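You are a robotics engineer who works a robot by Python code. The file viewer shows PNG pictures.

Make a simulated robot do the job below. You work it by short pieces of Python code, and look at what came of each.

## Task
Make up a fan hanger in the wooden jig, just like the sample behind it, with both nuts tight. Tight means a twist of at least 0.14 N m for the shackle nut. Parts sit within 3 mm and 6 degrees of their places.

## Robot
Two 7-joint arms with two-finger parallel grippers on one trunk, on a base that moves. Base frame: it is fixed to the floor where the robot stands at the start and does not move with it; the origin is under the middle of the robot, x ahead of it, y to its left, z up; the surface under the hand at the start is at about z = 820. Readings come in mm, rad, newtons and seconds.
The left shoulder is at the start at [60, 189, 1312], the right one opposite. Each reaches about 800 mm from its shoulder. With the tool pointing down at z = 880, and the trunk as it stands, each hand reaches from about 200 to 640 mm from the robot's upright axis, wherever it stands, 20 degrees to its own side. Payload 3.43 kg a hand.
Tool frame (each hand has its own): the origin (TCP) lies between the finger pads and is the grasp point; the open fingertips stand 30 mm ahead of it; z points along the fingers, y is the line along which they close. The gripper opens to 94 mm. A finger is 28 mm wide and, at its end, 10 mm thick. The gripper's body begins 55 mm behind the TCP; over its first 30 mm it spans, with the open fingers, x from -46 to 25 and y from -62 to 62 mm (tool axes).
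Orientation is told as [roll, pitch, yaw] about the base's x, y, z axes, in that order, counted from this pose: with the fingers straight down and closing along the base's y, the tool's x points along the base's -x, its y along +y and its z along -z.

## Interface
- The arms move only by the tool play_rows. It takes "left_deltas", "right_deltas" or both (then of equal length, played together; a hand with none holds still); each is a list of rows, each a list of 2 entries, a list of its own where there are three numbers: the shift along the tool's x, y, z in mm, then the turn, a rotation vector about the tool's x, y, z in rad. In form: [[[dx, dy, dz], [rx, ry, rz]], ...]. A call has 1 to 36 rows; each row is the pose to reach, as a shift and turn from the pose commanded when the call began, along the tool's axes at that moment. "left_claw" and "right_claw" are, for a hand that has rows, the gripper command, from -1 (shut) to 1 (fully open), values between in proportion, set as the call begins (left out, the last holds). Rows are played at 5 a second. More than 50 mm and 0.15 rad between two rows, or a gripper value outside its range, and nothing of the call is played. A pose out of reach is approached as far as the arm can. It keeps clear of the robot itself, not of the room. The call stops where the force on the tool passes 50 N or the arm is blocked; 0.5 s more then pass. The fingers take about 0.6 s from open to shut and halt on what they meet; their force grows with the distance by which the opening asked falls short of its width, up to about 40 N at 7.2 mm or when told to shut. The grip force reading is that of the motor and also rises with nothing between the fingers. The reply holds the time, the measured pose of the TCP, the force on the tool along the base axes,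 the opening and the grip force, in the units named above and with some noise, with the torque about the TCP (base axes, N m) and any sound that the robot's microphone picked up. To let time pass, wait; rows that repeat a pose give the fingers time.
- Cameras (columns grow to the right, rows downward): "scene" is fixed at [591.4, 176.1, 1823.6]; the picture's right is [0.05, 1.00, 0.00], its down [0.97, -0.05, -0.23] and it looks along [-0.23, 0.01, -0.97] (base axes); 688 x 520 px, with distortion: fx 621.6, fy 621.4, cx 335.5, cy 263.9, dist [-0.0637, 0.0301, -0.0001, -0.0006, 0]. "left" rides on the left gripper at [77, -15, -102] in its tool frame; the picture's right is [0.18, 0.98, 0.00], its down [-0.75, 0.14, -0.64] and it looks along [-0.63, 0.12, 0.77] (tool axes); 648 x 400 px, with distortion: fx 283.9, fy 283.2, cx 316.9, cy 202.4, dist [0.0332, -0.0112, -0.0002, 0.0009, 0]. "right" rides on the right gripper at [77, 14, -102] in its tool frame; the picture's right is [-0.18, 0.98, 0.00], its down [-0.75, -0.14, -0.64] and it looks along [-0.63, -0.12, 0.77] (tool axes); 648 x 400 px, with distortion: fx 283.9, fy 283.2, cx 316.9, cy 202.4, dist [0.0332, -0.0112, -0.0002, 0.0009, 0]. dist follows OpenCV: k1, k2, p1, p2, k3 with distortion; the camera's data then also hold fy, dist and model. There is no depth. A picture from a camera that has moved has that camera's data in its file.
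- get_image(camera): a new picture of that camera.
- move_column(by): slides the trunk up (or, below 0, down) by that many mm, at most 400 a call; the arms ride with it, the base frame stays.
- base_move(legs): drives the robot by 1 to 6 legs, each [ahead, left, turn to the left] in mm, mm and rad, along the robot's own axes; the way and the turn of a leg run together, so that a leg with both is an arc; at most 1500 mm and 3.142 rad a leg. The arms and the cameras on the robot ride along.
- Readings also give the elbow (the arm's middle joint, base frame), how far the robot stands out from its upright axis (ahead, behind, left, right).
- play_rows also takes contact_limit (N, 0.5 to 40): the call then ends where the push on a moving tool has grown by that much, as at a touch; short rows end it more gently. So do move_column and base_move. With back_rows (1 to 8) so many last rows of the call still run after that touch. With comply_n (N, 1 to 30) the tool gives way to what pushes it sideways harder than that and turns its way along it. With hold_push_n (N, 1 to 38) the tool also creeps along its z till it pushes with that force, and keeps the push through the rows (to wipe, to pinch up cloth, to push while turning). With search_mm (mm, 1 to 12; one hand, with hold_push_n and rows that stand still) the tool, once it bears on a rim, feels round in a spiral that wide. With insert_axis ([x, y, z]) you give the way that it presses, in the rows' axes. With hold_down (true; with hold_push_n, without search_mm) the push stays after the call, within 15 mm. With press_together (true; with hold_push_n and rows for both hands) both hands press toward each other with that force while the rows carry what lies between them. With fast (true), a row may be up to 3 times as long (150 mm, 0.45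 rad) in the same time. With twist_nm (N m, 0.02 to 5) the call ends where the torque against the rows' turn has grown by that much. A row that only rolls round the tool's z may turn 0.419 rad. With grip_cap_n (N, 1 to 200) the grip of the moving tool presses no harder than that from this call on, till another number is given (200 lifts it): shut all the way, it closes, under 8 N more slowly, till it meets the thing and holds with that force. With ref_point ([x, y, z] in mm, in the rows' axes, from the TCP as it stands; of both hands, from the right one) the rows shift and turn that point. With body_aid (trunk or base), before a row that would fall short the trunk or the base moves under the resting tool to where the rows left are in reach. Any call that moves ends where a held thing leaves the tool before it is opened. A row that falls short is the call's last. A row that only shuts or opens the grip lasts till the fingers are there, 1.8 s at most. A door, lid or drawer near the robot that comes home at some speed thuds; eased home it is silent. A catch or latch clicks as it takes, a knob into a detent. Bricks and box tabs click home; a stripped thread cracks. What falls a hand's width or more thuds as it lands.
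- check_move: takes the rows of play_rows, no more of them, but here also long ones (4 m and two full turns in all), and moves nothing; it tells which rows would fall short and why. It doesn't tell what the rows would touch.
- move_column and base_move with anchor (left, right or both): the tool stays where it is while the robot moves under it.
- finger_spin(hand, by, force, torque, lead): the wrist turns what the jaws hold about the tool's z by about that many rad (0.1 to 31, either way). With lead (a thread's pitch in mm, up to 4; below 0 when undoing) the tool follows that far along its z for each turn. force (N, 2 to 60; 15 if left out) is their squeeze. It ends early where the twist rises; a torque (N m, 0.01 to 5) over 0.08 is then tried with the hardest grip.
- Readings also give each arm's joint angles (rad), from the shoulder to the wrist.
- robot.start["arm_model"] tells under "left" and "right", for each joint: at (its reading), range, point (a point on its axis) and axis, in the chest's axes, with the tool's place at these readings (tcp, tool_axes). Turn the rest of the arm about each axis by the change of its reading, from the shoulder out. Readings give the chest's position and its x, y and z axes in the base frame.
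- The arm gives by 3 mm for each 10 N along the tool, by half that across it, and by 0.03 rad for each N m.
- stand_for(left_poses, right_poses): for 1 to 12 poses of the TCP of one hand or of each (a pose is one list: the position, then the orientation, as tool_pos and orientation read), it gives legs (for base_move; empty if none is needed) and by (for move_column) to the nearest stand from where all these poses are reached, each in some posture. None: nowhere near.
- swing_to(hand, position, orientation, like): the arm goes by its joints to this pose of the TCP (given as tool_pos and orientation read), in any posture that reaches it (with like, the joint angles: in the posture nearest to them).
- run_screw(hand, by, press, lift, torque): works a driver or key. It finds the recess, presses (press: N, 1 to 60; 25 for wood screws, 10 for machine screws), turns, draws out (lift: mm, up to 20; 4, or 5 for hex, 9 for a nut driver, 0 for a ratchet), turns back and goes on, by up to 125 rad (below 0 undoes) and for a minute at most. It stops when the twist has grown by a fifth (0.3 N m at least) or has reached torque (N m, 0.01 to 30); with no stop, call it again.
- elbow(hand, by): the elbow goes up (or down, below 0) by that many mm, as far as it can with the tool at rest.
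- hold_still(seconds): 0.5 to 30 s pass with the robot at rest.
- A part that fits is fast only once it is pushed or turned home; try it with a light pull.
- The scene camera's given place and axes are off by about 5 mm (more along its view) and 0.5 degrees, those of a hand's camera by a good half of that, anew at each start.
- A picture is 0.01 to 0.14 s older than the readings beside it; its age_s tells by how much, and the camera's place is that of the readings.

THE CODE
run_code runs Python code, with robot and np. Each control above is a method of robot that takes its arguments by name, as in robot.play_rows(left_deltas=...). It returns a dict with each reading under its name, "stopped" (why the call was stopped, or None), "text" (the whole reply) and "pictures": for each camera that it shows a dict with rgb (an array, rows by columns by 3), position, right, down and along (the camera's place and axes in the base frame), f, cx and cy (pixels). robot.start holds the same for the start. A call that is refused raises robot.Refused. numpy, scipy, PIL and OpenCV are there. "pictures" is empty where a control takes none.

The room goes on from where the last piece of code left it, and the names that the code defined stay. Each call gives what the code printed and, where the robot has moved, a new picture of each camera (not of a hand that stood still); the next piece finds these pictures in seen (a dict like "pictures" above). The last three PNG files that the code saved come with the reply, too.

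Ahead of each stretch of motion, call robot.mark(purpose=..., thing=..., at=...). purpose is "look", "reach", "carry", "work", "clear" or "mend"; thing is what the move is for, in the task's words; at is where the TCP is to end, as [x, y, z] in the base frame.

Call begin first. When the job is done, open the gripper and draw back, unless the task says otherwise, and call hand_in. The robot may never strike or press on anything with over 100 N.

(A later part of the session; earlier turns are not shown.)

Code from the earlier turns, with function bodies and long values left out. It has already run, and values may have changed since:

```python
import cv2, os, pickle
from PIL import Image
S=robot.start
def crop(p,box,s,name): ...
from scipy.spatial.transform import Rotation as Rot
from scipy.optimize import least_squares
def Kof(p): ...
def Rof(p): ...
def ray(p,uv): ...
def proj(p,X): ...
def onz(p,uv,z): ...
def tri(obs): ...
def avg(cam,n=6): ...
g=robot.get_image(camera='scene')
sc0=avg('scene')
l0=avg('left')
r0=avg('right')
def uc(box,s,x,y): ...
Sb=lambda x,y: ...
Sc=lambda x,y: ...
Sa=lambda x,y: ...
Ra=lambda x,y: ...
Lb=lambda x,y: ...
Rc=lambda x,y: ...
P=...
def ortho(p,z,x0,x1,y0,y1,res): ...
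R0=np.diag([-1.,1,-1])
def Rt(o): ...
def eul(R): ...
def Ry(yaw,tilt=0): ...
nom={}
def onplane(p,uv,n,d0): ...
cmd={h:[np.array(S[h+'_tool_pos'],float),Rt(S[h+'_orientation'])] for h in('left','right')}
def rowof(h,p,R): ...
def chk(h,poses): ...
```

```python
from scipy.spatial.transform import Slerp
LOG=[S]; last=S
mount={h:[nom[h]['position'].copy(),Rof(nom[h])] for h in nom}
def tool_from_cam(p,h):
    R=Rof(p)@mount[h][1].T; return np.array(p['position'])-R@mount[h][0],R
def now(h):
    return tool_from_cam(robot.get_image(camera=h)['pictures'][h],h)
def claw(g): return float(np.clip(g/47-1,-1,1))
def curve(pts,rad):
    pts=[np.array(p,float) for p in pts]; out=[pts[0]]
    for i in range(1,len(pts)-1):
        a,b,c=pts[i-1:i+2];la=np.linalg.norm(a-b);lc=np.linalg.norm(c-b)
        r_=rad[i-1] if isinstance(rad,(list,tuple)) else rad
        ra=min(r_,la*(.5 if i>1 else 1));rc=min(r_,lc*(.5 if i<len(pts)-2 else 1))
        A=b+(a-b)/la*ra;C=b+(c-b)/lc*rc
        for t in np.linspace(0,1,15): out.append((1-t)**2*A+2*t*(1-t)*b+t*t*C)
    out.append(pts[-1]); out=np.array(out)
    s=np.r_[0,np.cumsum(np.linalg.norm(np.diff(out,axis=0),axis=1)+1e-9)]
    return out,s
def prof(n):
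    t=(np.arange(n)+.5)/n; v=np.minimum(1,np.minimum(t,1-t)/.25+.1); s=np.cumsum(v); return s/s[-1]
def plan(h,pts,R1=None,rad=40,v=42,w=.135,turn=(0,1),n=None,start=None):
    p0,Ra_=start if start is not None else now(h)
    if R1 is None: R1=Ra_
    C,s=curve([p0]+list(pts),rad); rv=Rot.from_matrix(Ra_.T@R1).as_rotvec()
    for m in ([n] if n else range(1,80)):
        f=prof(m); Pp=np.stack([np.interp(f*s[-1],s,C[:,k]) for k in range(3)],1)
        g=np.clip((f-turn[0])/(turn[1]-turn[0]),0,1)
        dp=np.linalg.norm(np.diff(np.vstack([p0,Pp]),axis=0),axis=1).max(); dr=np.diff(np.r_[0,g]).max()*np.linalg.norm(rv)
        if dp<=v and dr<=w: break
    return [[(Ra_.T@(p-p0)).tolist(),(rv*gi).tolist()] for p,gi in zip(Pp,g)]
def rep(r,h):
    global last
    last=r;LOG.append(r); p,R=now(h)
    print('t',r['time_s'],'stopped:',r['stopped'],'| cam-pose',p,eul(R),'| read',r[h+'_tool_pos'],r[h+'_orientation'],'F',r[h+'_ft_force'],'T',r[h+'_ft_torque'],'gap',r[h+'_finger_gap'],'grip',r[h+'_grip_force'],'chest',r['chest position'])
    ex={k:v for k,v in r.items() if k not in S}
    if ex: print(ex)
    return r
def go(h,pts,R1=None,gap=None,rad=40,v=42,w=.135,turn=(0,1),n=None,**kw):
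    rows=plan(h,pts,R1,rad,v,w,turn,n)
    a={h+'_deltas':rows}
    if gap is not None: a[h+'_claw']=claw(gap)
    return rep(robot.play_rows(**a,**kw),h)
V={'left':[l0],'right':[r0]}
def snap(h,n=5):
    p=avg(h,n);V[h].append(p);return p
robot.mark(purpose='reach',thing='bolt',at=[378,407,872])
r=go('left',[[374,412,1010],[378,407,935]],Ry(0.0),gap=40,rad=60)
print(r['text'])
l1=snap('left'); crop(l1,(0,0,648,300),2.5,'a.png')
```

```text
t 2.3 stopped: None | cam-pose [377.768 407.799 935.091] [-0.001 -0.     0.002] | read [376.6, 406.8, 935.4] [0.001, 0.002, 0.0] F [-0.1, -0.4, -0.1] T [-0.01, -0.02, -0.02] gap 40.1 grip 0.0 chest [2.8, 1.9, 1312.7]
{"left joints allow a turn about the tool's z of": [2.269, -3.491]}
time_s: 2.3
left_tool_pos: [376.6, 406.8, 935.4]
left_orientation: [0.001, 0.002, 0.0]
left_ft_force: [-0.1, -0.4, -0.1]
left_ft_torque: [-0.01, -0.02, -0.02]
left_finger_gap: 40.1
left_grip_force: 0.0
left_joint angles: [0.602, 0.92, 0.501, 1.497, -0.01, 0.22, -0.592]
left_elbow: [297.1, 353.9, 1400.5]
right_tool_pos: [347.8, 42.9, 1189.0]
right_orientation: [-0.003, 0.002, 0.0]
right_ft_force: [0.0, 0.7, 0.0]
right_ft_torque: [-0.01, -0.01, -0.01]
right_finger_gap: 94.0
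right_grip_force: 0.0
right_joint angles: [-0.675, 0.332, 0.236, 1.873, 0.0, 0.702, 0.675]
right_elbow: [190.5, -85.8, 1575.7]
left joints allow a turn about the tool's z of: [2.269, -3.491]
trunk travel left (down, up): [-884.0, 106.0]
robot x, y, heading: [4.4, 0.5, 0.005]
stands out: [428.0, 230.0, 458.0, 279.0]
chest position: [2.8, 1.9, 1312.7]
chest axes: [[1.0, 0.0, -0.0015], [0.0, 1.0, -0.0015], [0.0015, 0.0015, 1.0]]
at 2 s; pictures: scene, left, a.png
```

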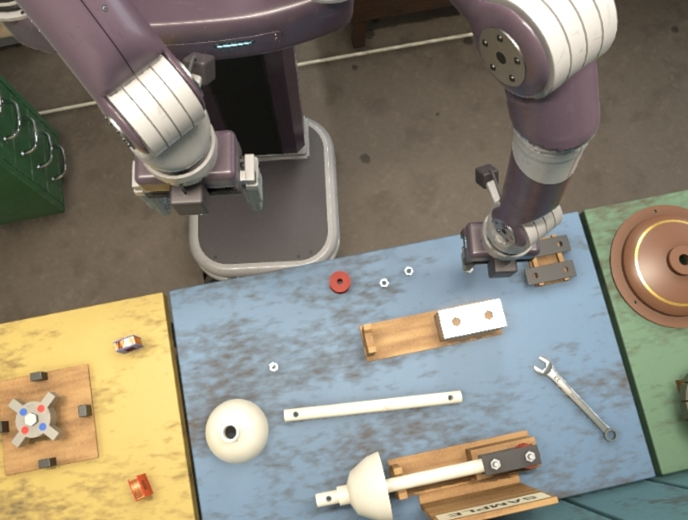

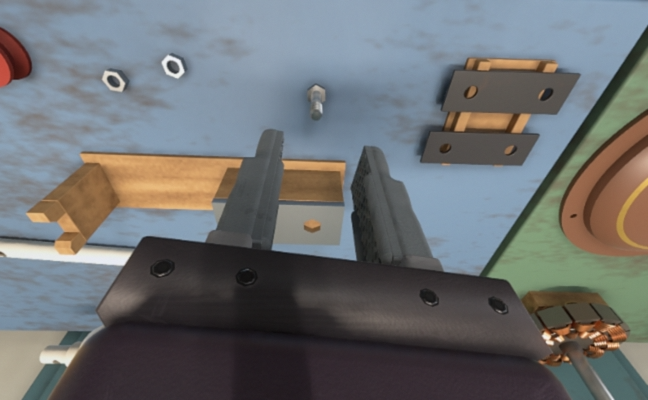

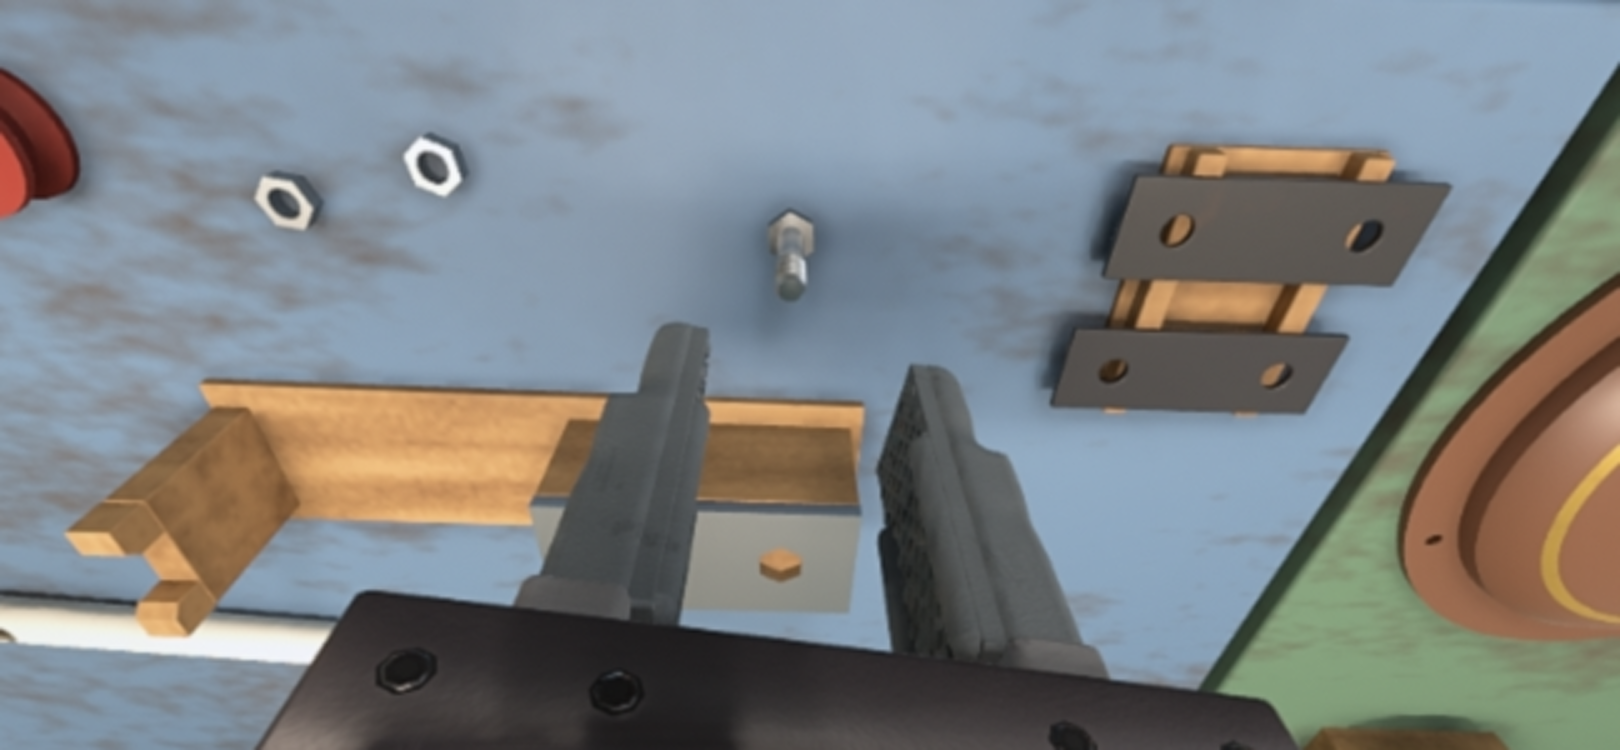

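```python
for i in range(3):
    q=robot.get_image(camera='right')['pictures']['right'];print(q['position'],q['right'],q['along'])
    q=robot.get_image(camera='left')['pictures']['left'];print(q['position'],q['right'],q['along'])
def fk(r,h):
    m=S['arm_model'][h];R=np.eye(3);t=np.zeros(3)
    for a0,pt,ax,a in zip(m['at'],m['point'],m['axis'],r[h+'_joint angles']):
        Q=Rot.from_rotvec(np.array(ax)/np.linalg.norm(ax)*(a-a0)).as_matrix();pt=np.array(pt)
        t=t+R@(pt-Q@pt);R=R@Q
    C=np.array(r['chest axes']).T
    return np.array(r['chest position'])+C@(R@np.array(m['tcp'])+t),eul(C@R@np.array(m['tool_axes']).T)
for x in LOG: print(fk(x,'left'),x['left_tool_pos'])
print(tool_from_cam(l0,'left')[0],tool_from_cam(l1,'left')[0], r['pictures'].keys())
crop(l1,(250,70,400,200),9,'a.png')
crop(l1,(410,45,600,180),8,'b.png')
crop(l0,(235,30,415,170),8,'c.png')
```

```text
[ 271.4   56.9 1288.7] [ 0.184  0.983 -0.002] [ 0.63  -0.12  -0.768]
[ 300.8  392.7 1037.1] [-0.185  0.983  0.   ] [ 0.631  0.119 -0.766]
[ 271.4   56.9 1288.7] [ 0.184  0.983 -0.002] [ 0.63  -0.12  -0.768]
[ 300.8  392.7 1037.1] [-0.185  0.983  0.   ] [ 0.631  0.119 -0.766]
[ 271.4   56.9 1288.7] [ 0.184  0.983 -0.002] [ 0.63  -0.12  -0.768]
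[ 300.8  392.7 1037.1] [-0.185  0.983  0.   ] [ 0.631  0.119 -0.766]
(array([ 340.645,  473.425, 1118.59 ]), array([ 0.001, -0.001,  0.002])) [341.1, 474.6, 1116.6]
(array([376.619, 406.092, 937.537]), array([ 0.004, -0.002,  0.   ])) [376.6, 406.8, 935.4]
[ 341.681  474.775 1117.631] [377.768 407.799 935.091] dict_keys([])
at 2 s; pictures: a.png, b.png, c.png
```

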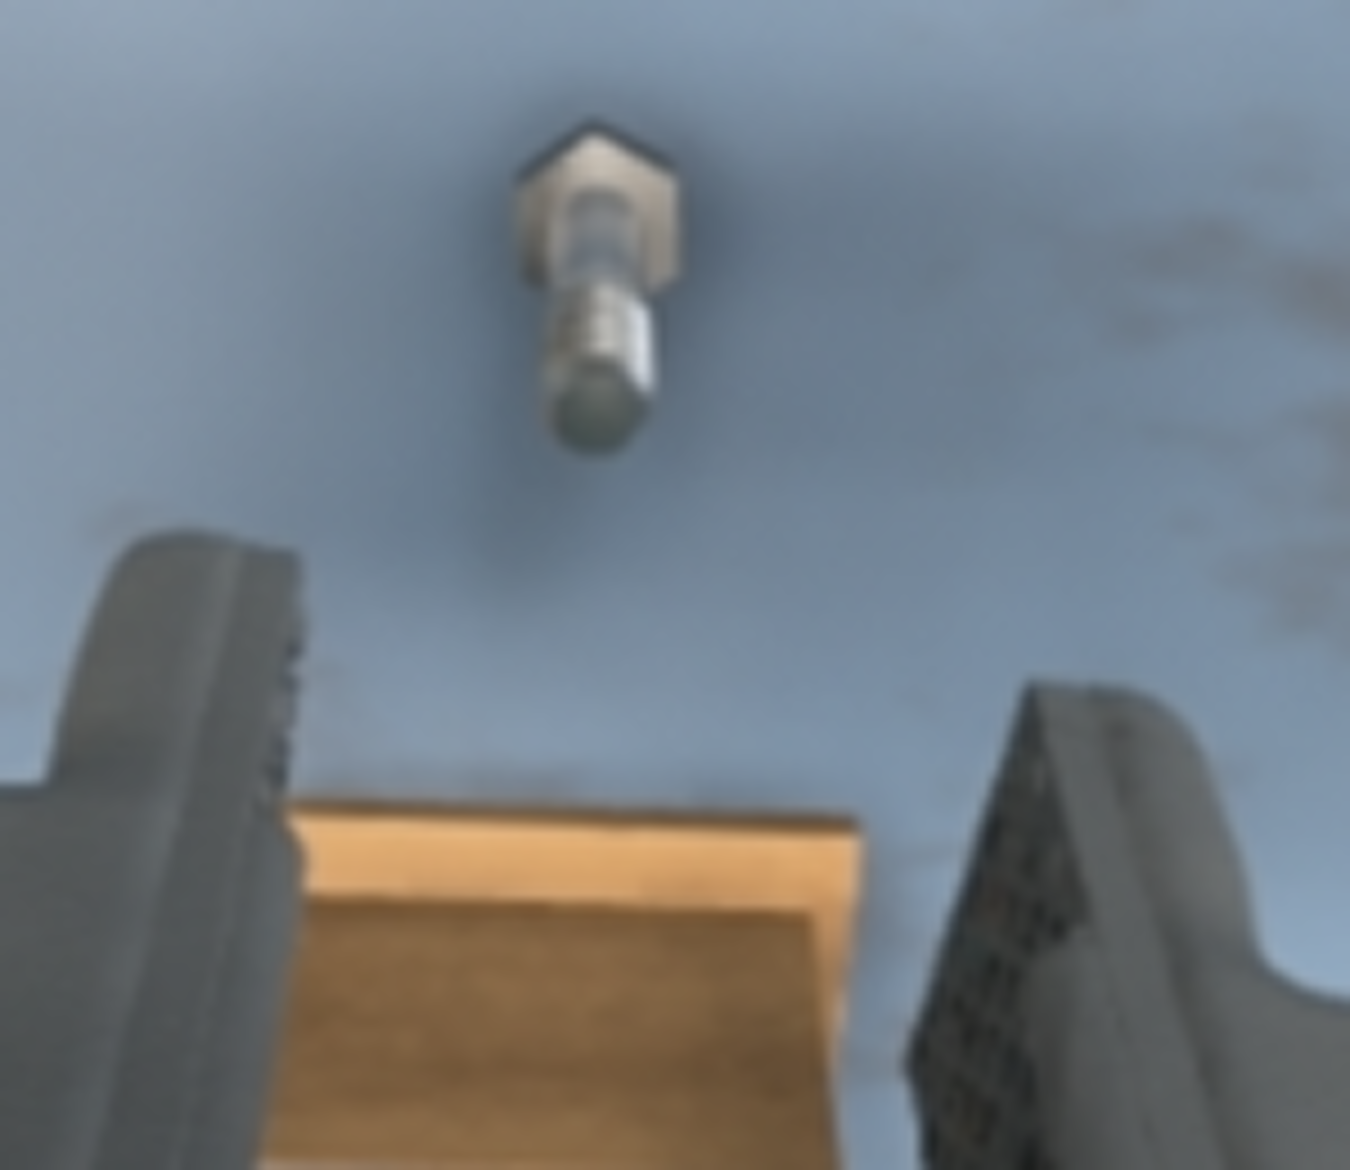

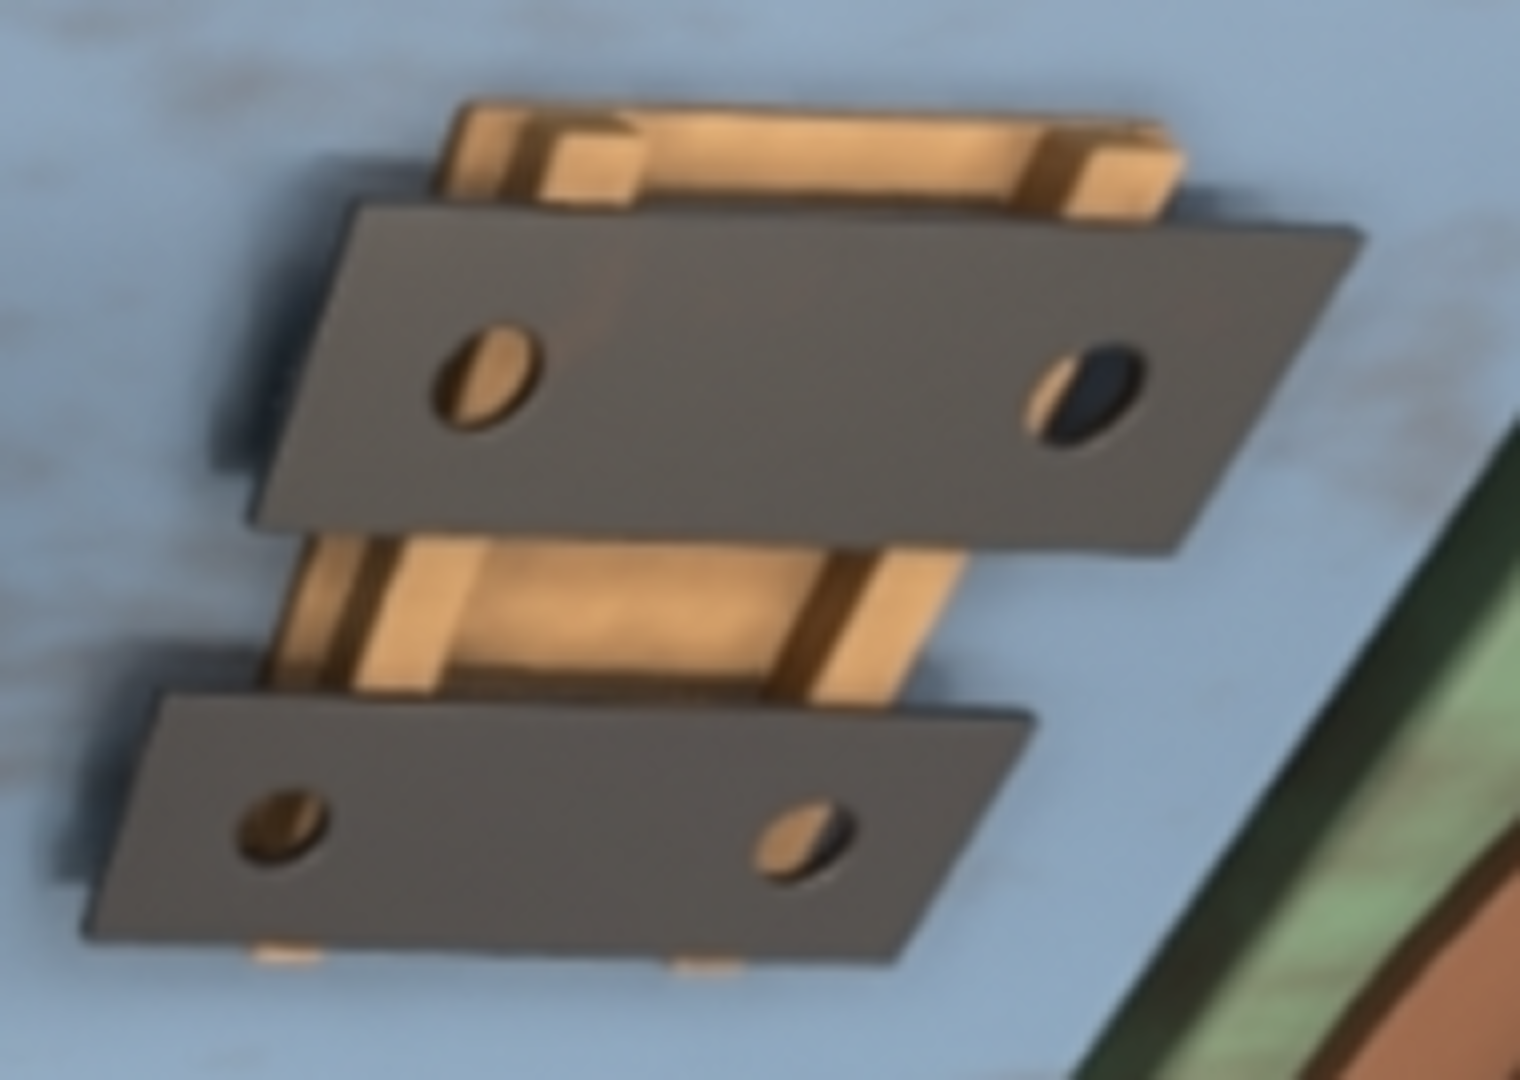

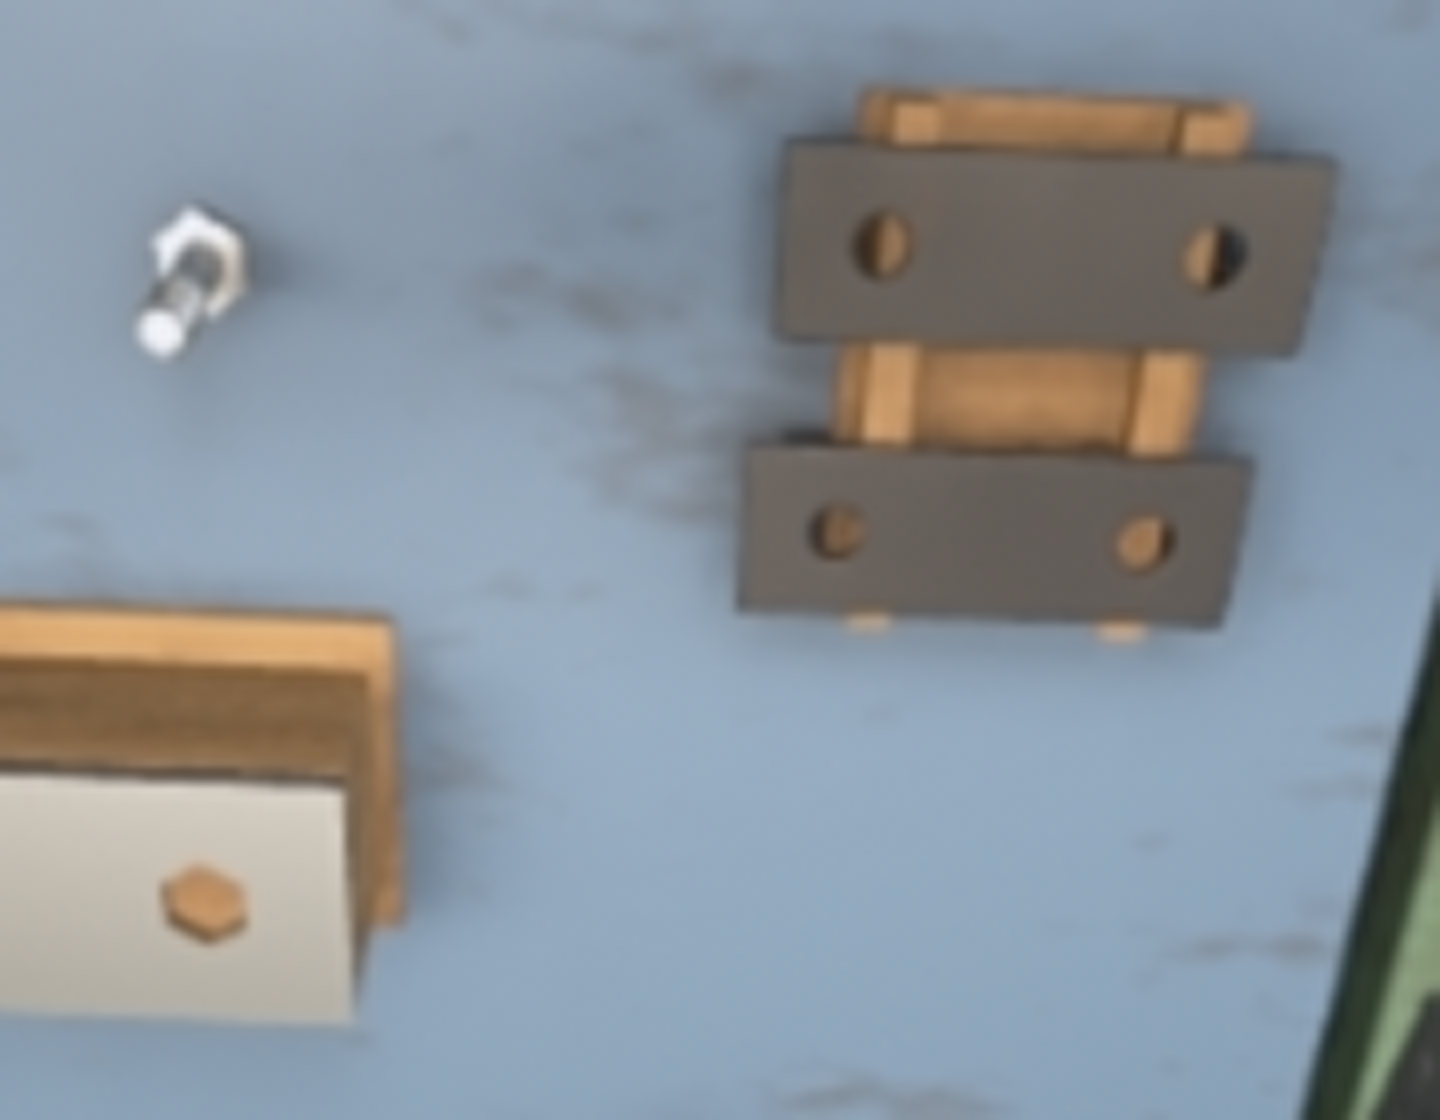

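```python
VW={'s0':('scene',sc0),'l0':('left',l0),'r0':('right',r0),'l1':('left',l1)}
OB={}
def ob(v,box,s,sig=.35,**pts):
    for k,(x,y) in pts.items(): OB.setdefault(k,{})[v]=(uc(box,s,x,y),sig)
ids={id(sc0):'s0',id(l0):'l0',id(r0):'r0'}
for k,v in P.items():
    for p,uv in v: OB.setdefault(k,{})[ids[id(p)]]=(uv,.6)
del OB['bolt1tip']
ob('l1',(410,45),8,p1a=(361,207),p1b=(1366,234),p1c=(1175,555),p1d=(254,529),p2a=(165,694),p2b=(1038,718),p2c=(895,965),p2d=(86,940),p1h1=(488,378),p1h2=(1086,396),p2h1=(283,827),p2h2=(805,843))
ob('l0',(235,30),8,p1a=(788,142),p1b=(1337,160),p1c=(1296,356),p1d=(776,340),p2a=(749,443),p2b=(1254,460),p2c=(1221,630),p2d=(738,610),p1h1=(882,245),p1h2=(1216,258),p2h1=(837,531),p2h2=(1145,543),bolt2tip=(160,332),baseNR=(394,622),blkNR=(345,789),blkFR=(353,1022),pockB=(205,904))
ob('l1',(250,70),9,bolt2tip=(598,408),baseNR=(861,833))
ob('l1',(0,0),2.5,sig=.6,nut1=(283,202),nut2=(432,167),blkNR=(860,514),blkFR=(849,611),pockB=(780,566),baseNL=(200,384),blkNL=(531,503),postN=(96,543),postF=(163,621))
FO=[('left',uc((60,100),5,843,114),-47,1),('left',uc((370,130),5,219,122),47,1),('left',uc((60,100),5,848,340),-47,-1),('left',uc((370,130),5,128,305),47,-1),
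    ('left',uc((250,70),9,300,552),-20,1),('left',uc((250,70),9,1028,681),20,1),('left',uc((250,70),9,905,1062),20,-1),
    ('right',uc((280,110),7,953,42),47,1),('right',uc((280,110),7,938,380),47,-1)]
CAL={'m':{c:np.zeros(6) for c in('scene','left','right')},'v':{},'zt':820.,'fx':np.array([12.,-14.])}
def corr(p,d):
    q=dict(p);R=Rof(p);q['position']=np.array(p['position'])+R@d[:3];M=R@Rot.from_rotvec(d[3:]).as_matrix();q['right'],q['down'],q['along']=M.T;return q
def cv(n,own=True):
    c,p=VW[n];return corr(p,CAL['m'][c]+(CAL['v'].get(n,np.zeros(6)) if own else 0))
def ctool(h): return corr(nom[h],CAL['m'][h])
def tablemask(o):
    o=o.astype(float);b=cv2.GaussianBlur(o,(0,0),1)
    m=(b[...,2]>95)&(b[...,2]-b[...,0]>-14)&(b[...,0]<188)&(b[...,2]-b[...,1]>-6)
    return m
TM={}
BOX=(290,760,-90,660)
_oc={}
def prep(n):
    o=ortho(cv(n),CAL['zt'],*BOX,1.0); f=o.astype(np.float32)
    g=np.log(f[...,2]+5); g=cv2.GaussianBlur(g,(0,0),1.2)-cv2.GaussianBlur(g,(0,0),5)
    m=cv2.erode(tablemask(o).astype(np.uint8),np.ones((13,13),np.uint8))
    blue=cv2.blur(((f[...,2]-f[...,0])>15).astype(np.float32),(31,31))
    return g,m*(blue>.3)
def match(a,b,hw=15,sr=9):
    ga,ma=prep(a);gb,mb=prep(b);out=[];A=cv(a);B=cv(b)
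    for i in range(hw+sr,ga.shape[0]-hw-sr-1,16):
        for j in range(hw+sr,ga.shape[1]-hw-sr-1,16):
            sl=np.s_[i-hw:i+hw+1,j-hw:j+hw+1]
            if not(ma[sl].all() and mb[sl].all()) or ga[sl].std()<.008: continue
            c=cv2.matchTemplate(gb[i-hw-sr:i+hw+sr+1,j-hw-sr:j+hw+sr+1],ga[sl],cv2.TM_CCOEFF_NORMED)
            y,x=np.unravel_index(c.argmax(),c.shape)
            if c[y,x]<.85 or min(y,x)<1 or max(y,x)>2*sr-1: continue
            gy=(c[y+1,x]-c[y-1,x])/2;gx=(c[y,x+1]-c[y,x-1])/2
            hxy=(c[y+1,x+1]-c[y+1,x-1]-c[y-1,x+1]+c[y-1,x-1])/4
            H=np.array([[c[y+1,x]+c[y-1,x]-2*c[y,x],hxy],[hxy,c[y,x+1]+c[y,x-1]-2*c[y,x]]])
            if np.linalg.eigvalsh(-H).min()<.02: continue
            d=-np.linalg.solve(H,[gy,gx])
            X=np.array([BOX[0]+i,BOX[2]+j,CAL['zt']]);X2=X+[y-sr+d[0],x-sr+d[1],0]
            out.append((proj(A,X)[0],proj(B,X2)[0]))
    if len(out)>=3: TM[(a,b)]=np.array(out)
    return len(out)
def nrm(p,uv):
    n=cv2.undistortPointsIter(np.array(uv,float).reshape(-1,1,2),Kof(p),np.array(p['dist'],float),None,None,(3,50,1e-9))[:,0]
    d=np.c_[n,np.ones(len(n))];return d/np.linalg.norm(d,axis=1,keepdims=True)
PT={}
ZT=[820,2.0]
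def ba(verbose=True):
    cams=['scene','left','right'];vs=[n for n in VW if VW[n][0]!='scene']
    base={n:(np.array(p['position']),Rof(p)) for n,(c,p) in VW.items()}
    obs={k:[(n,nrm(VW[n][1],uv)[0],s/VW[n][1]['f']) for n,(uv,s) in o.items()] for k,o in OB.items() if len(o)>1}
    keys=list(obs);pi=np.array([i for i,k in enumerate(keys) for _ in obs[k]]);names=list(VW)
    vi=np.array([names.index(o[0]) for k in keys for o in obs[k]]);dd=np.array([o[1] for k in keys for o in obs[k]]);ss=np.array([o[2] for k in keys for o in obs[k]])
    tm={k:(nrm(VW[k[0]][1],m[:,0]),nrm(VW[k[1]][1],m[:,1])) for k,m in TM.items()}
    fo=[(h,nrm(nom[h],uv)[0],y,s) for h,uv,y,s in FO]
    def f(x,fin=False):
        m={c:x[6*i:6*i+6]*[1,1,1,.001,.001,.001] for i,c in enumerate(cams)}
        v={n:x[21+6*i:27+6*i]*[1,1,1,.001,.001,.001] for i,n in enumerate(vs)};zt=x[18]
        res=[x[:6]/[5,5,8,8,8,8],x[6:12]/[2.5,2.5,2.5,5,5,5],x[12:18]/[2.5,2.5,2.5,5,5,5],[(zt-ZT[0])/ZT[1],(x[19]+x[20])/1.5,(x[19]-13)/2],x[21:]/np.tile([.5,.5,.5,1.2,1.2,1.2],len(vs))]
        T={}
        for n,(o,R) in base.items():
            d=m[VW[n][0]]+v.get(n,0);T[n]=(o+R@d[:3],R@Rot.from_rotvec(d[3:]).as_matrix())
        O=np.array([T[n][0] for n in names])[vi];D=np.einsum('nij,nj->ni',np.array([T[n][1] for n in names])[vi],dd)
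        M=np.eye(3)-D[:,:,None]*D[:,None,:];wt=np.ones(len(pi))
        for _ in range(2):
            A=np.zeros((len(keys),3,3));b=np.zeros((len(keys),3))
            np.add.at(A,pi,M*wt[:,None,None]**2);np.add.at(b,pi,np.einsum('nij,nj->ni',M,O)*wt[:,None]**2)
            X=np.linalg.solve(A,b[...,None])[...,0];wt=1/(ss*np.linalg.norm(X[pi]-O,axis=1))
        e=np.einsum('nij,nj->ni',M,X[pi]-O)*wt[:,None];res.append(e.ravel())
        if fin:
            for i,k in enumerate(keys): PT[k]=X[i]
            print('pt rms',np.sqrt((e**2).sum(1).mean()),[(keys[pi[j]],names[vi[j]],round(float(np.linalg.norm(e[j])),1)) for j in range(len(pi)) if np.linalg.norm(e[j])>2.5])
        te=[]
        for (a,b_),(da,db) in tm.items():
            XX=[];sg=0
            for n,d in((a,da),(b_,db)):
                o,R=T[n];d=d@R.T;t=(zt-o[2])/d[:,2];XX.append(o+d*t[:,None]);sg=sg+(t/VW[n][1]['f']/abs(d[:,2]))**2
            e=(XX[0]-XX[1])[:,:2]/(.22*np.sqrt(sg))[:,None];res.append(e.ravel());te.append((a,b_,len(e),round(float(np.sqrt((e**2).mean())),1)))
        fe=[]
        for h,d,y,s in fo:
            o,R=mount[h];o=o+R@m[h][:3];d=R@Rot.from_rotvec(m[h][3:]).as_matrix()@d
            X_=o+d*(30-o[2])/d[2];e=X_[:2]-[x[19] if s>0 else x[20],y];res.append(e/[.5 if s>0 else 1.2,.3 if s>0 else .6]);fe.append(e)
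        if fin:
            CAL.update(m=m,v=v,zt=zt,fx=x[19:21])
            if verbose: print(te);print('finger',np.round(fe,1).tolist())
        return np.concatenate(res)
    sc_=np.array([1,1,1,1000,1000,1000])
    x0=np.r_[np.concatenate([CAL['m'][c]*sc_ for c in cams]),CAL['zt'],CAL['fx'],np.concatenate([CAL['v'].get(n,np.zeros(6))*sc_ for n in vs])]
    s=least_squares(f,x0,loss='soft_l1',f_scale=2,max_nfev=25);f(s.x,True)
    for c in cams: print(c,CAL['m'][c]*sc_)
    print('zt',CAL['zt'],CAL['fx'])
    for n in (vs if verbose else vs[-3:]): print(n,CAL['v'][n]*sc_)
for it in range(2):
    print([match(a,b) for a,b in(('l0','s0'),('r0','s0'),('l0','r0'),('l1','l0'),('l1','s0'),('l1','r0'))])
    ba()
for k,v in PT.items(): print(k,v.round(1))
```

```text
[139, 142, 91, 35, 31, 24]
pt rms 0.3927956444122857 []
[('l0', 's0', 139, 0.2), ('r0', 's0', 142, 0.1), ('l0', 'r0', 91, 0.1), ('l1', 'l0', 35, 0.3), ('l1', 's0', 31, 0.3), ('l1', 'r0', 24, 0.1)]
finger [[-0.0, 0.1], [-0.3, 0.0], [0.4, 0.1], [1.6, -0.7], [0.4, -0.8], [0.0, 0.4], [-0.9, 0.4], [-0.1, 0.1], [-1.0, -0.0]]
scene [-4.836 -0.463 -4.264  4.555  0.499  1.926]
left [-0.41  -2.477  1.311  1.651 -2.457  1.005]
right [-2.165 -0.057  1.686 -0.198 -4.671 -2.473]
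zt 816.7484224700681 [ 13.151 -13.24 ]
l0 [ 0.164  0.03   0.239 -0.71  -0.441 -0.742]
r0 [ 0.271  0.293  0.002 -0.237  0.041  0.021]
l1 [-0.297 -0.284 -0.421  1.044  0.197  0.927]
[146, 147, 94, 35, 34, 27]
pt rms 0.39467362825615804 []
[('l0', 's0', 146, 0.2), ('r0', 's0', 147, 0.1), ('l0', 'r0', 94, 0.1), ('l1', 'l0', 35, 0.2), ('l1', 's0', 34, 0.4), ('l1', 'r0', 27, 0.1)]
finger [[0.0, 0.1], [-0.4, 0.0], [0.4, 0.1], [1.6, -0.7], [0.4, -0.8], [0.0, 0.4], [-0.9, 0.4], [-0.1, 0.1], [-1.1, -0.0]]
scene [-4.658 -0.583 -4.357  4.476  0.268  2.079]
left [-0.391 -2.516  1.313  1.418 -2.619  1.134]
right [-2.168  0.027  1.545 -0.014 -4.955 -2.443]
zt 816.7818023066961 [ 13.149 -13.248]
l0 [ 0.204  0.036  0.259 -0.588 -0.546 -0.792]
r0 [ 0.294  0.329 -0.002 -0.249  0.046  0.036]
l1 [-0.357 -0.332 -0.441  0.925  0.273  0.995]
reel [384.9 188.7 835.5]
nut1 [388.8 261.7 823. ]
nut2 [371.1 304.  823. ]
pockB [458.3 416.8 871.3]
pockA [465.9 365.2 870.7]
bolt2tip [371.8 404.3 859.2]
rodhL [592.6 108.4 834.9]
rodhR [580.5 352.  835.2]
blkNR [434.  437.6 869.4]
blkFR [476.8 443.7 870.2]
blkNL [448.4 338.7 868.8]
blkFL [491.5 345.3 868.8]
baseNL [458.  216.9 820.4]
postN [468.9 225.7 886.5]
postF [503.1 230.7 885.6]
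snutA [678.8 396.3 902.3]
snutB [671.7 448.  902.2]
p1h1 [347.7 509.1 831.7]
p1h2 [340.4 560.5 831.6]
p2h1 [391.6 512.4 831.6]
p2h2 [384.3 563.9 831.4]
srodh [713.1 154.7 894.1]
canopy [613.8  13.8 884.7]
p1a [336.8 491.8 830.9]
p1b [324.5 573.9 831.6]
p1c [351.6 577.8 832. ]
p1d [364.2 496.1 830.4]
p2a [380.6 495.1 830.8]
p2b [368.2 577.  831.6]
p2c [395.7 581.4 831.6]
p2d [407.7 499.  831. ]
baseNR [425.6 440.4 819.5]
at 2 s; pictures: none, as the robot has not moved
```

```python
def oview(n,c,z,hw=15,res=.05,step=5,hexes=(),circ=(),hwy=None,gain=False):
    p=cv(n) if isinstance(n,str) else n; hwy=hwy or hw
    x0,y0=round(c[0])-hw,round(c[1])-hwy
    o=np.ascontiguousarray(ortho(p,z,x0,x0+2*hw-1e-6,y0,y0+2*hwy-1e-6,res))
    if gain:
        lo,hi=np.percentile(o,[1,99]);o=np.clip((o-lo)/(hi-lo)*255,0,255).astype(np.uint8)
    px=lambda x,y:(int(round((y-y0)/res)),int(round((x-x0)/res)))
    for x in range(int(np.ceil(x0/step)*step),x0+2*hw,step):
        cv2.putText(o,str(x),(0,px(x,y0)[1]+4),0,.4,(255,255,0),1)
        for y in range(int(np.ceil(y0/step)*step),y0+2*hwy,step):
            cv2.circle(o,px(x,y),1,(255,255,0),-1);cv2.putText(o,str(y),(px(x,y)[0]-12,10),0,.4,(255,255,0),1)
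    for x,y,af,a in hexes:
        pts=np.array([px(x+af/3**.5*np.cos(np.radians(a+60*k)),y+af/3**.5*np.sin(np.radians(a+60*k))) for k in range(6)]);cv2.polylines(o,[pts],True,(255,0,0),1)
    for x,y,d in circ: cv2.circle(o,px(x,y),int(round(d/2/res)),(0,255,0),1)
    return o
def sv(ims,name='a.png',cols=3):
    H=max(i.shape[0] for i in ims);W=max(i.shape[1] for i in ims);cols=min(cols,len(ims));rows=-(-len(ims)//cols)
    o=np.zeros((H*rows,W*cols,3),np.uint8)
    for k,i in enumerate(ims): o[k//cols*H:k//cols*H+i.shape[0],k%cols*W:k%cols*W+i.shape[1]]=i
    Image.fromarray(o).save(name)
sv([oview('l1',(372,404),822,hexes=[(371.8,404.3,13,8)]),oview('l1',(372,404),859,circ=[(371.8,404.3,8)]),oview('l0',(372,404),822,hexes=[(371.8,404.3,13,8)]),
oview('l0',(458,417),870,hexes=[(458.8,416.8,14,8)]),oview('l1',(458,417),870,hexes=[(458.8,416.8,14,8)]),oview('l1',(371,304),823,hexes=[(371.1,304,13,0)])])
sv([oview(n,(518,77),822,hw=15,gain=True) for n in('s0','l0','r0')],'b.png')
```

```text
at 2 s; pictures: a.png, b.png
```

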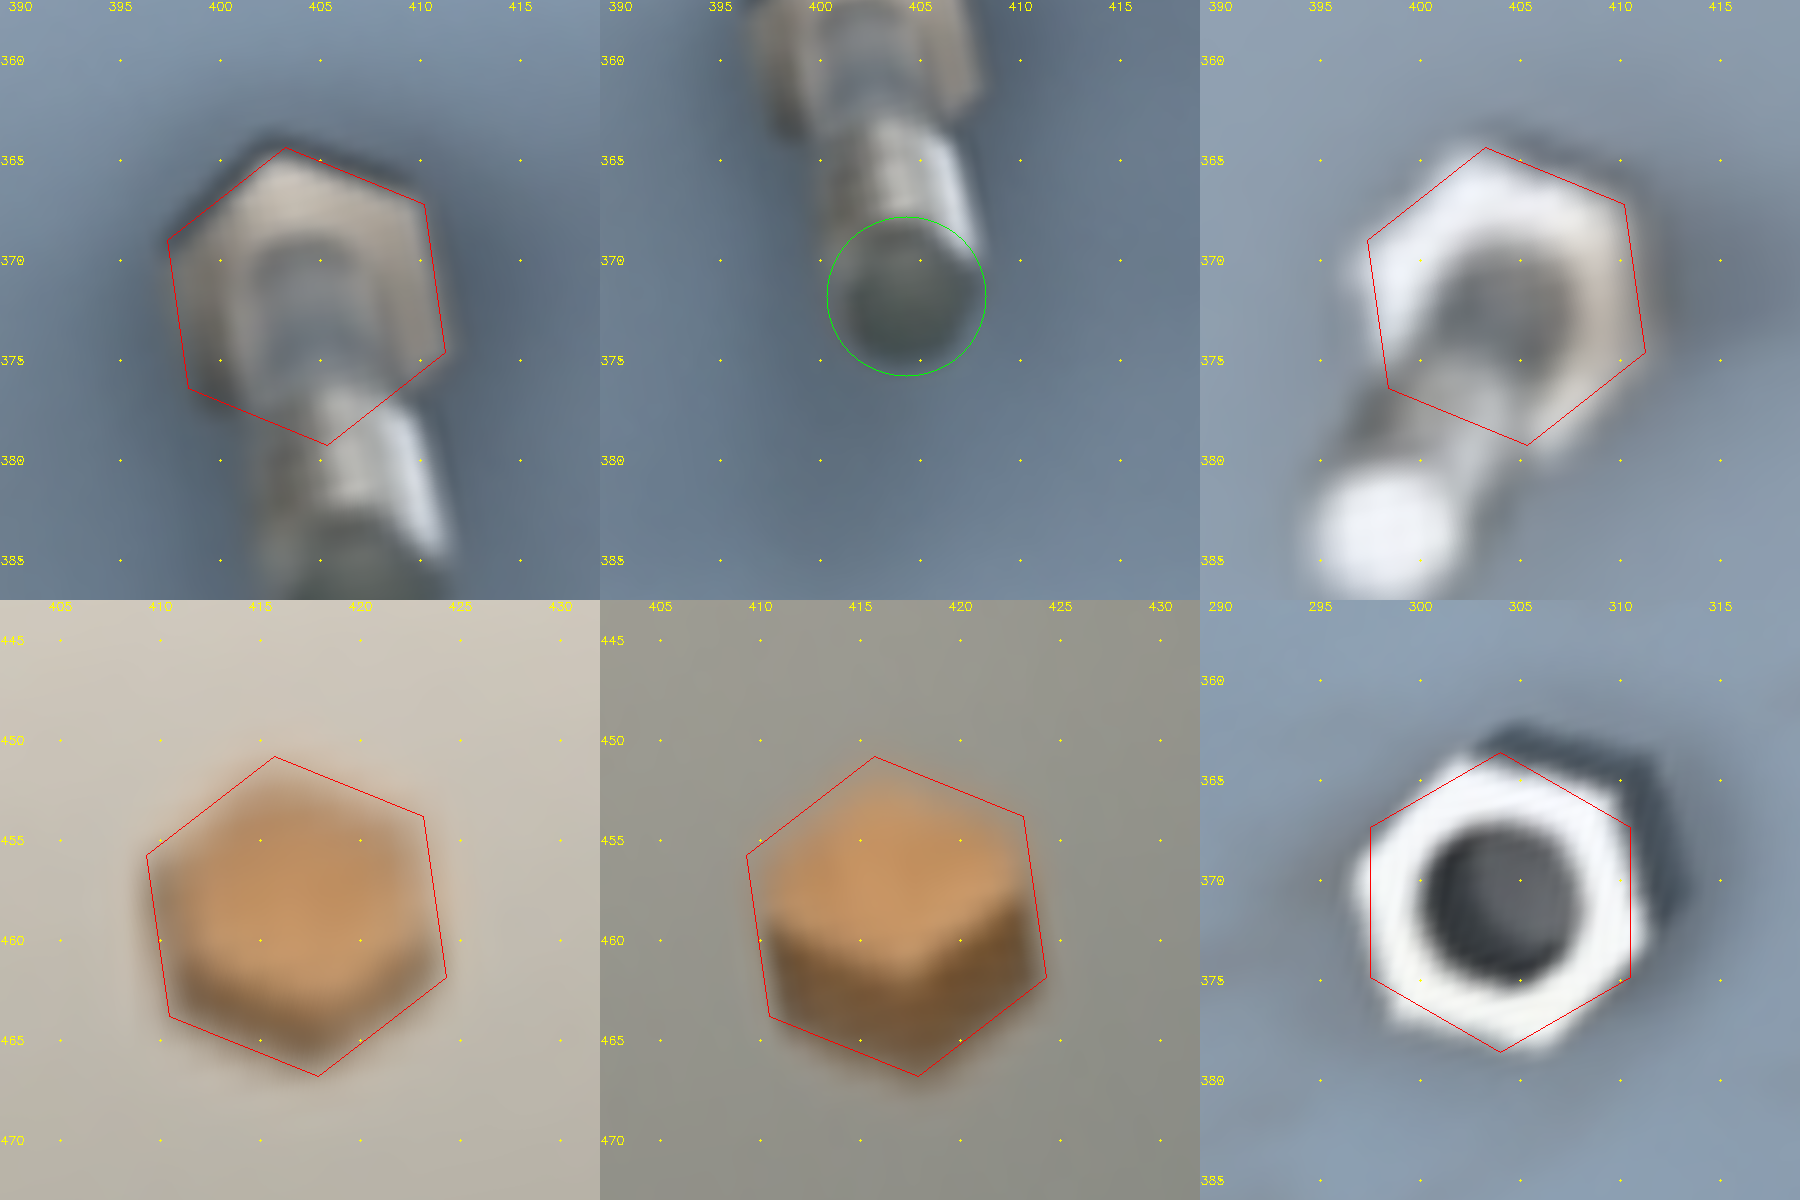

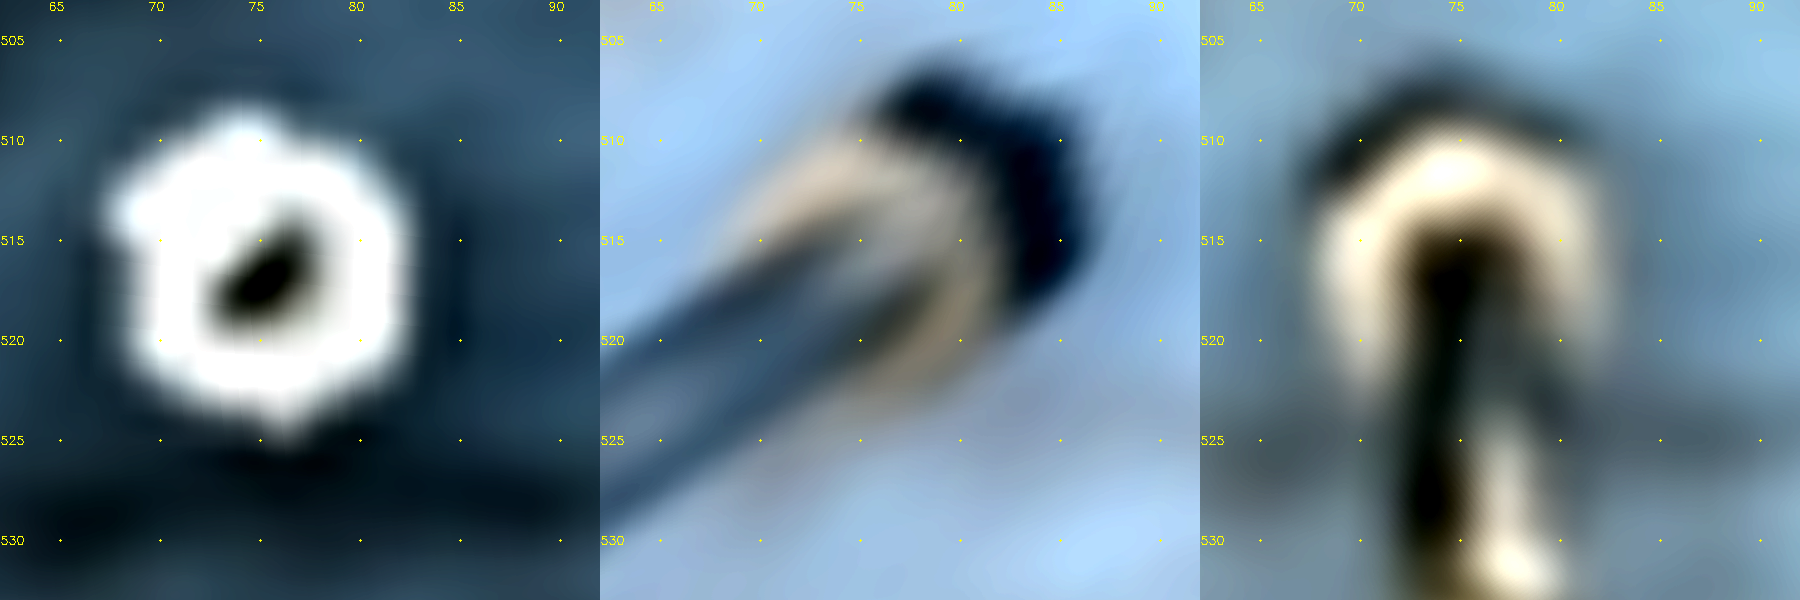

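```python
def add(n,h):
    VW[n]=(h,snap(h));return VW[n][1]
def grip(h,gap=0,cap=None):
    kw={} if cap is None else {'grip_cap_n':cap}
    return rep(robot.play_rows(**{h+'_deltas':[[[0,0,0],[0,0,0]]],h+'_claw':claw(gap)},**kw),h)
robot.mark(purpose='reach',thing='bolt',at=[375,404.3,873])
go('left',[[375,404.4,905],[375,404.4,873]],Ry(0),gap=24,v=22,rad=20)
p=add('l2','left')
sv([oview('l2',(372,404),822,hexes=[(371.8,404.3,13,8)]),oview('l2',(372,404),858,circ=[(371.8,404.3,8)])])
```

```text
t 3.6 stopped: None | cam-pose [376.763 402.904 874.597] [-0.002  0.001  0.003] | read [374.8, 403.7, 873.2] [-0.001, 0.002, 0.0] F [0.6, -0.4, 0.0] T [0.0, -0.02, 0.05] gap 23.8 grip 0.1 chest [2.9, 2.0, 1312.7]
{"left joints allow a turn about the tool's z of": [2.443, -3.491]}
at 4 s; pictures: scene, left, a.png
```

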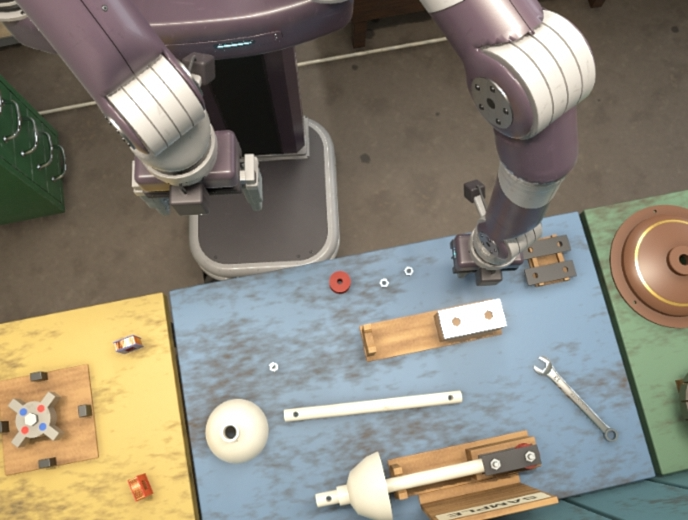

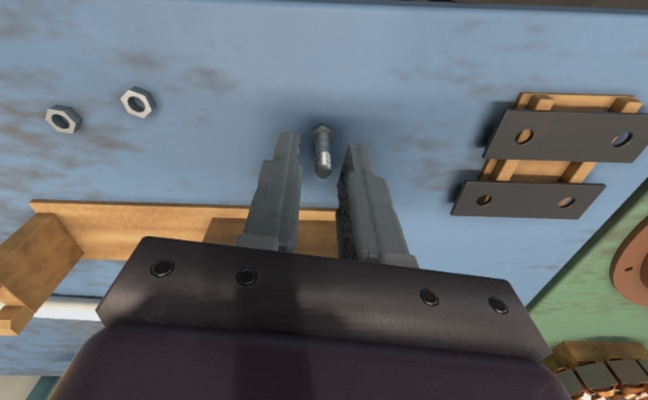

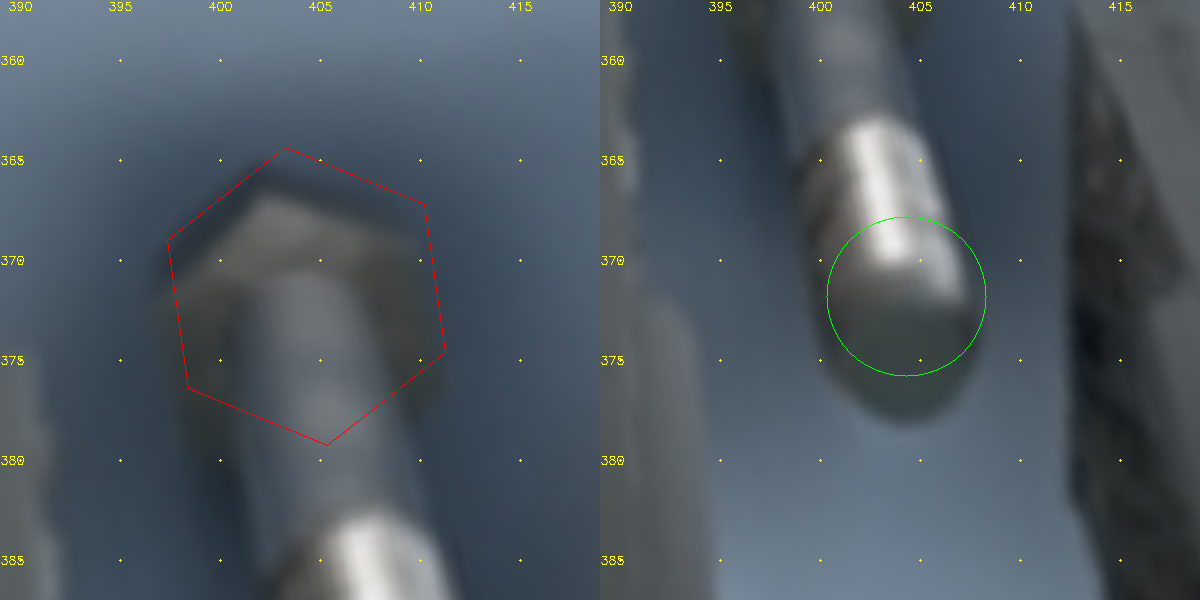

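```python
def now(h): return np.array(last[h+'_tool_pos'],float),Rt(last[h+'_orientation'])
def retool(p,h,r):
    q=dict(p);q.setdefault('orig',{k:p[k] for k in('position','right','down','along')})
    t=np.array(r[h+'_tool_pos']);R=Rt(r[h+'_orientation']);q['position']=t+R@mount[h][0];q['right'],q['down'],q['along']=(R@mount[h][1]).T;q['tool']=(t,R);q['rd']=r;return q
for n,r_ in(('l0',LOG[0]),('r0',LOG[0]),('l1',LOG[1]),('l2',LOG[2])):
    h,p=VW[n];VW[n]=(h,retool(p,h,r_))
def add(n,h):
    VW[n]=(h,retool(snap(h),h,last));return VW[n][1]
def rep(r,h):
    global last
    last=r;LOG.append(r)
    print('t',r['time_s'],'stopped:',r['stopped'],'|',r[h+'_tool_pos'],r[h+'_orientation'],'F',r[h+'_ft_force'],'T',r[h+'_ft_torque'],'gap',r[h+'_finger_gap'],'grip',r[h+'_grip_force'],'chest',r['chest position'])
    ex={k:v for k,v in r.items() if k not in S}
    if ex: print(ex)
    return r
def vtool(n):
    h=VW[n][0];p=cv(n);c=ctool(h);R=Rof(p)@Rof(c).T;return p['position']-R@c['position'],R
CAL['v']={}
print([match('l2',b) for b in('l0','l1','s0')])
ba()
l2=VW['l2'][1]
crop(l2,(260,105,400,215),9,'a.png');crop(l2,(440,85,648,230),8,'b.png');crop(l2,(20,70,180,220),7,'c.png')
```

```text
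[12, 12, 12]
pt rms 0.3972182250703929 []
[('l0', 's0', 146, 0.2), ('r0', 's0', 147, 0.1), ('l0', 'r0', 94, 0.1), ('l1', 'l0', 35, 0.2), ('l1', 's0', 34, 0.4), ('l1', 'r0', 27, 0.1), ('l2', 'l0', 12, 0.4), ('l2', 'l1', 12, 0.7), ('l2', 's0', 12, 0.5)]
finger [[-0.2, 0.0], [-0.3, 0.1], [0.0, 0.1], [1.6, -0.6], [0.3, -0.8], [0.0, 0.4], [-1.0, 0.5], [0.1, 0.1], [-0.4, 0.0]]
scene [-3.151 -0.892 -1.782  4.791 -0.693  0.092]
left [-0.475 -2.495  1.263  0.943 -1.473 -1.748]
right [-1.457 -0.8    4.025  0.196 -3.902 -4.034]
zt 817.7246430022657 [ 13.131 -13.15 ]
l0 [-0.004  0.177 -0.15  -0.291 -0.593  0.358]
r0 [ 0.15  -0.076  0.028  0.06  -0.025 -0.179]
l1 [ 0.327 -0.19   0.112 -0.451  0.356 -0.584]
l2 [-0.48   0.13  -0.106  0.696  0.078  0.096]
at 4 s; pictures: a.png, b.png, c.png
```

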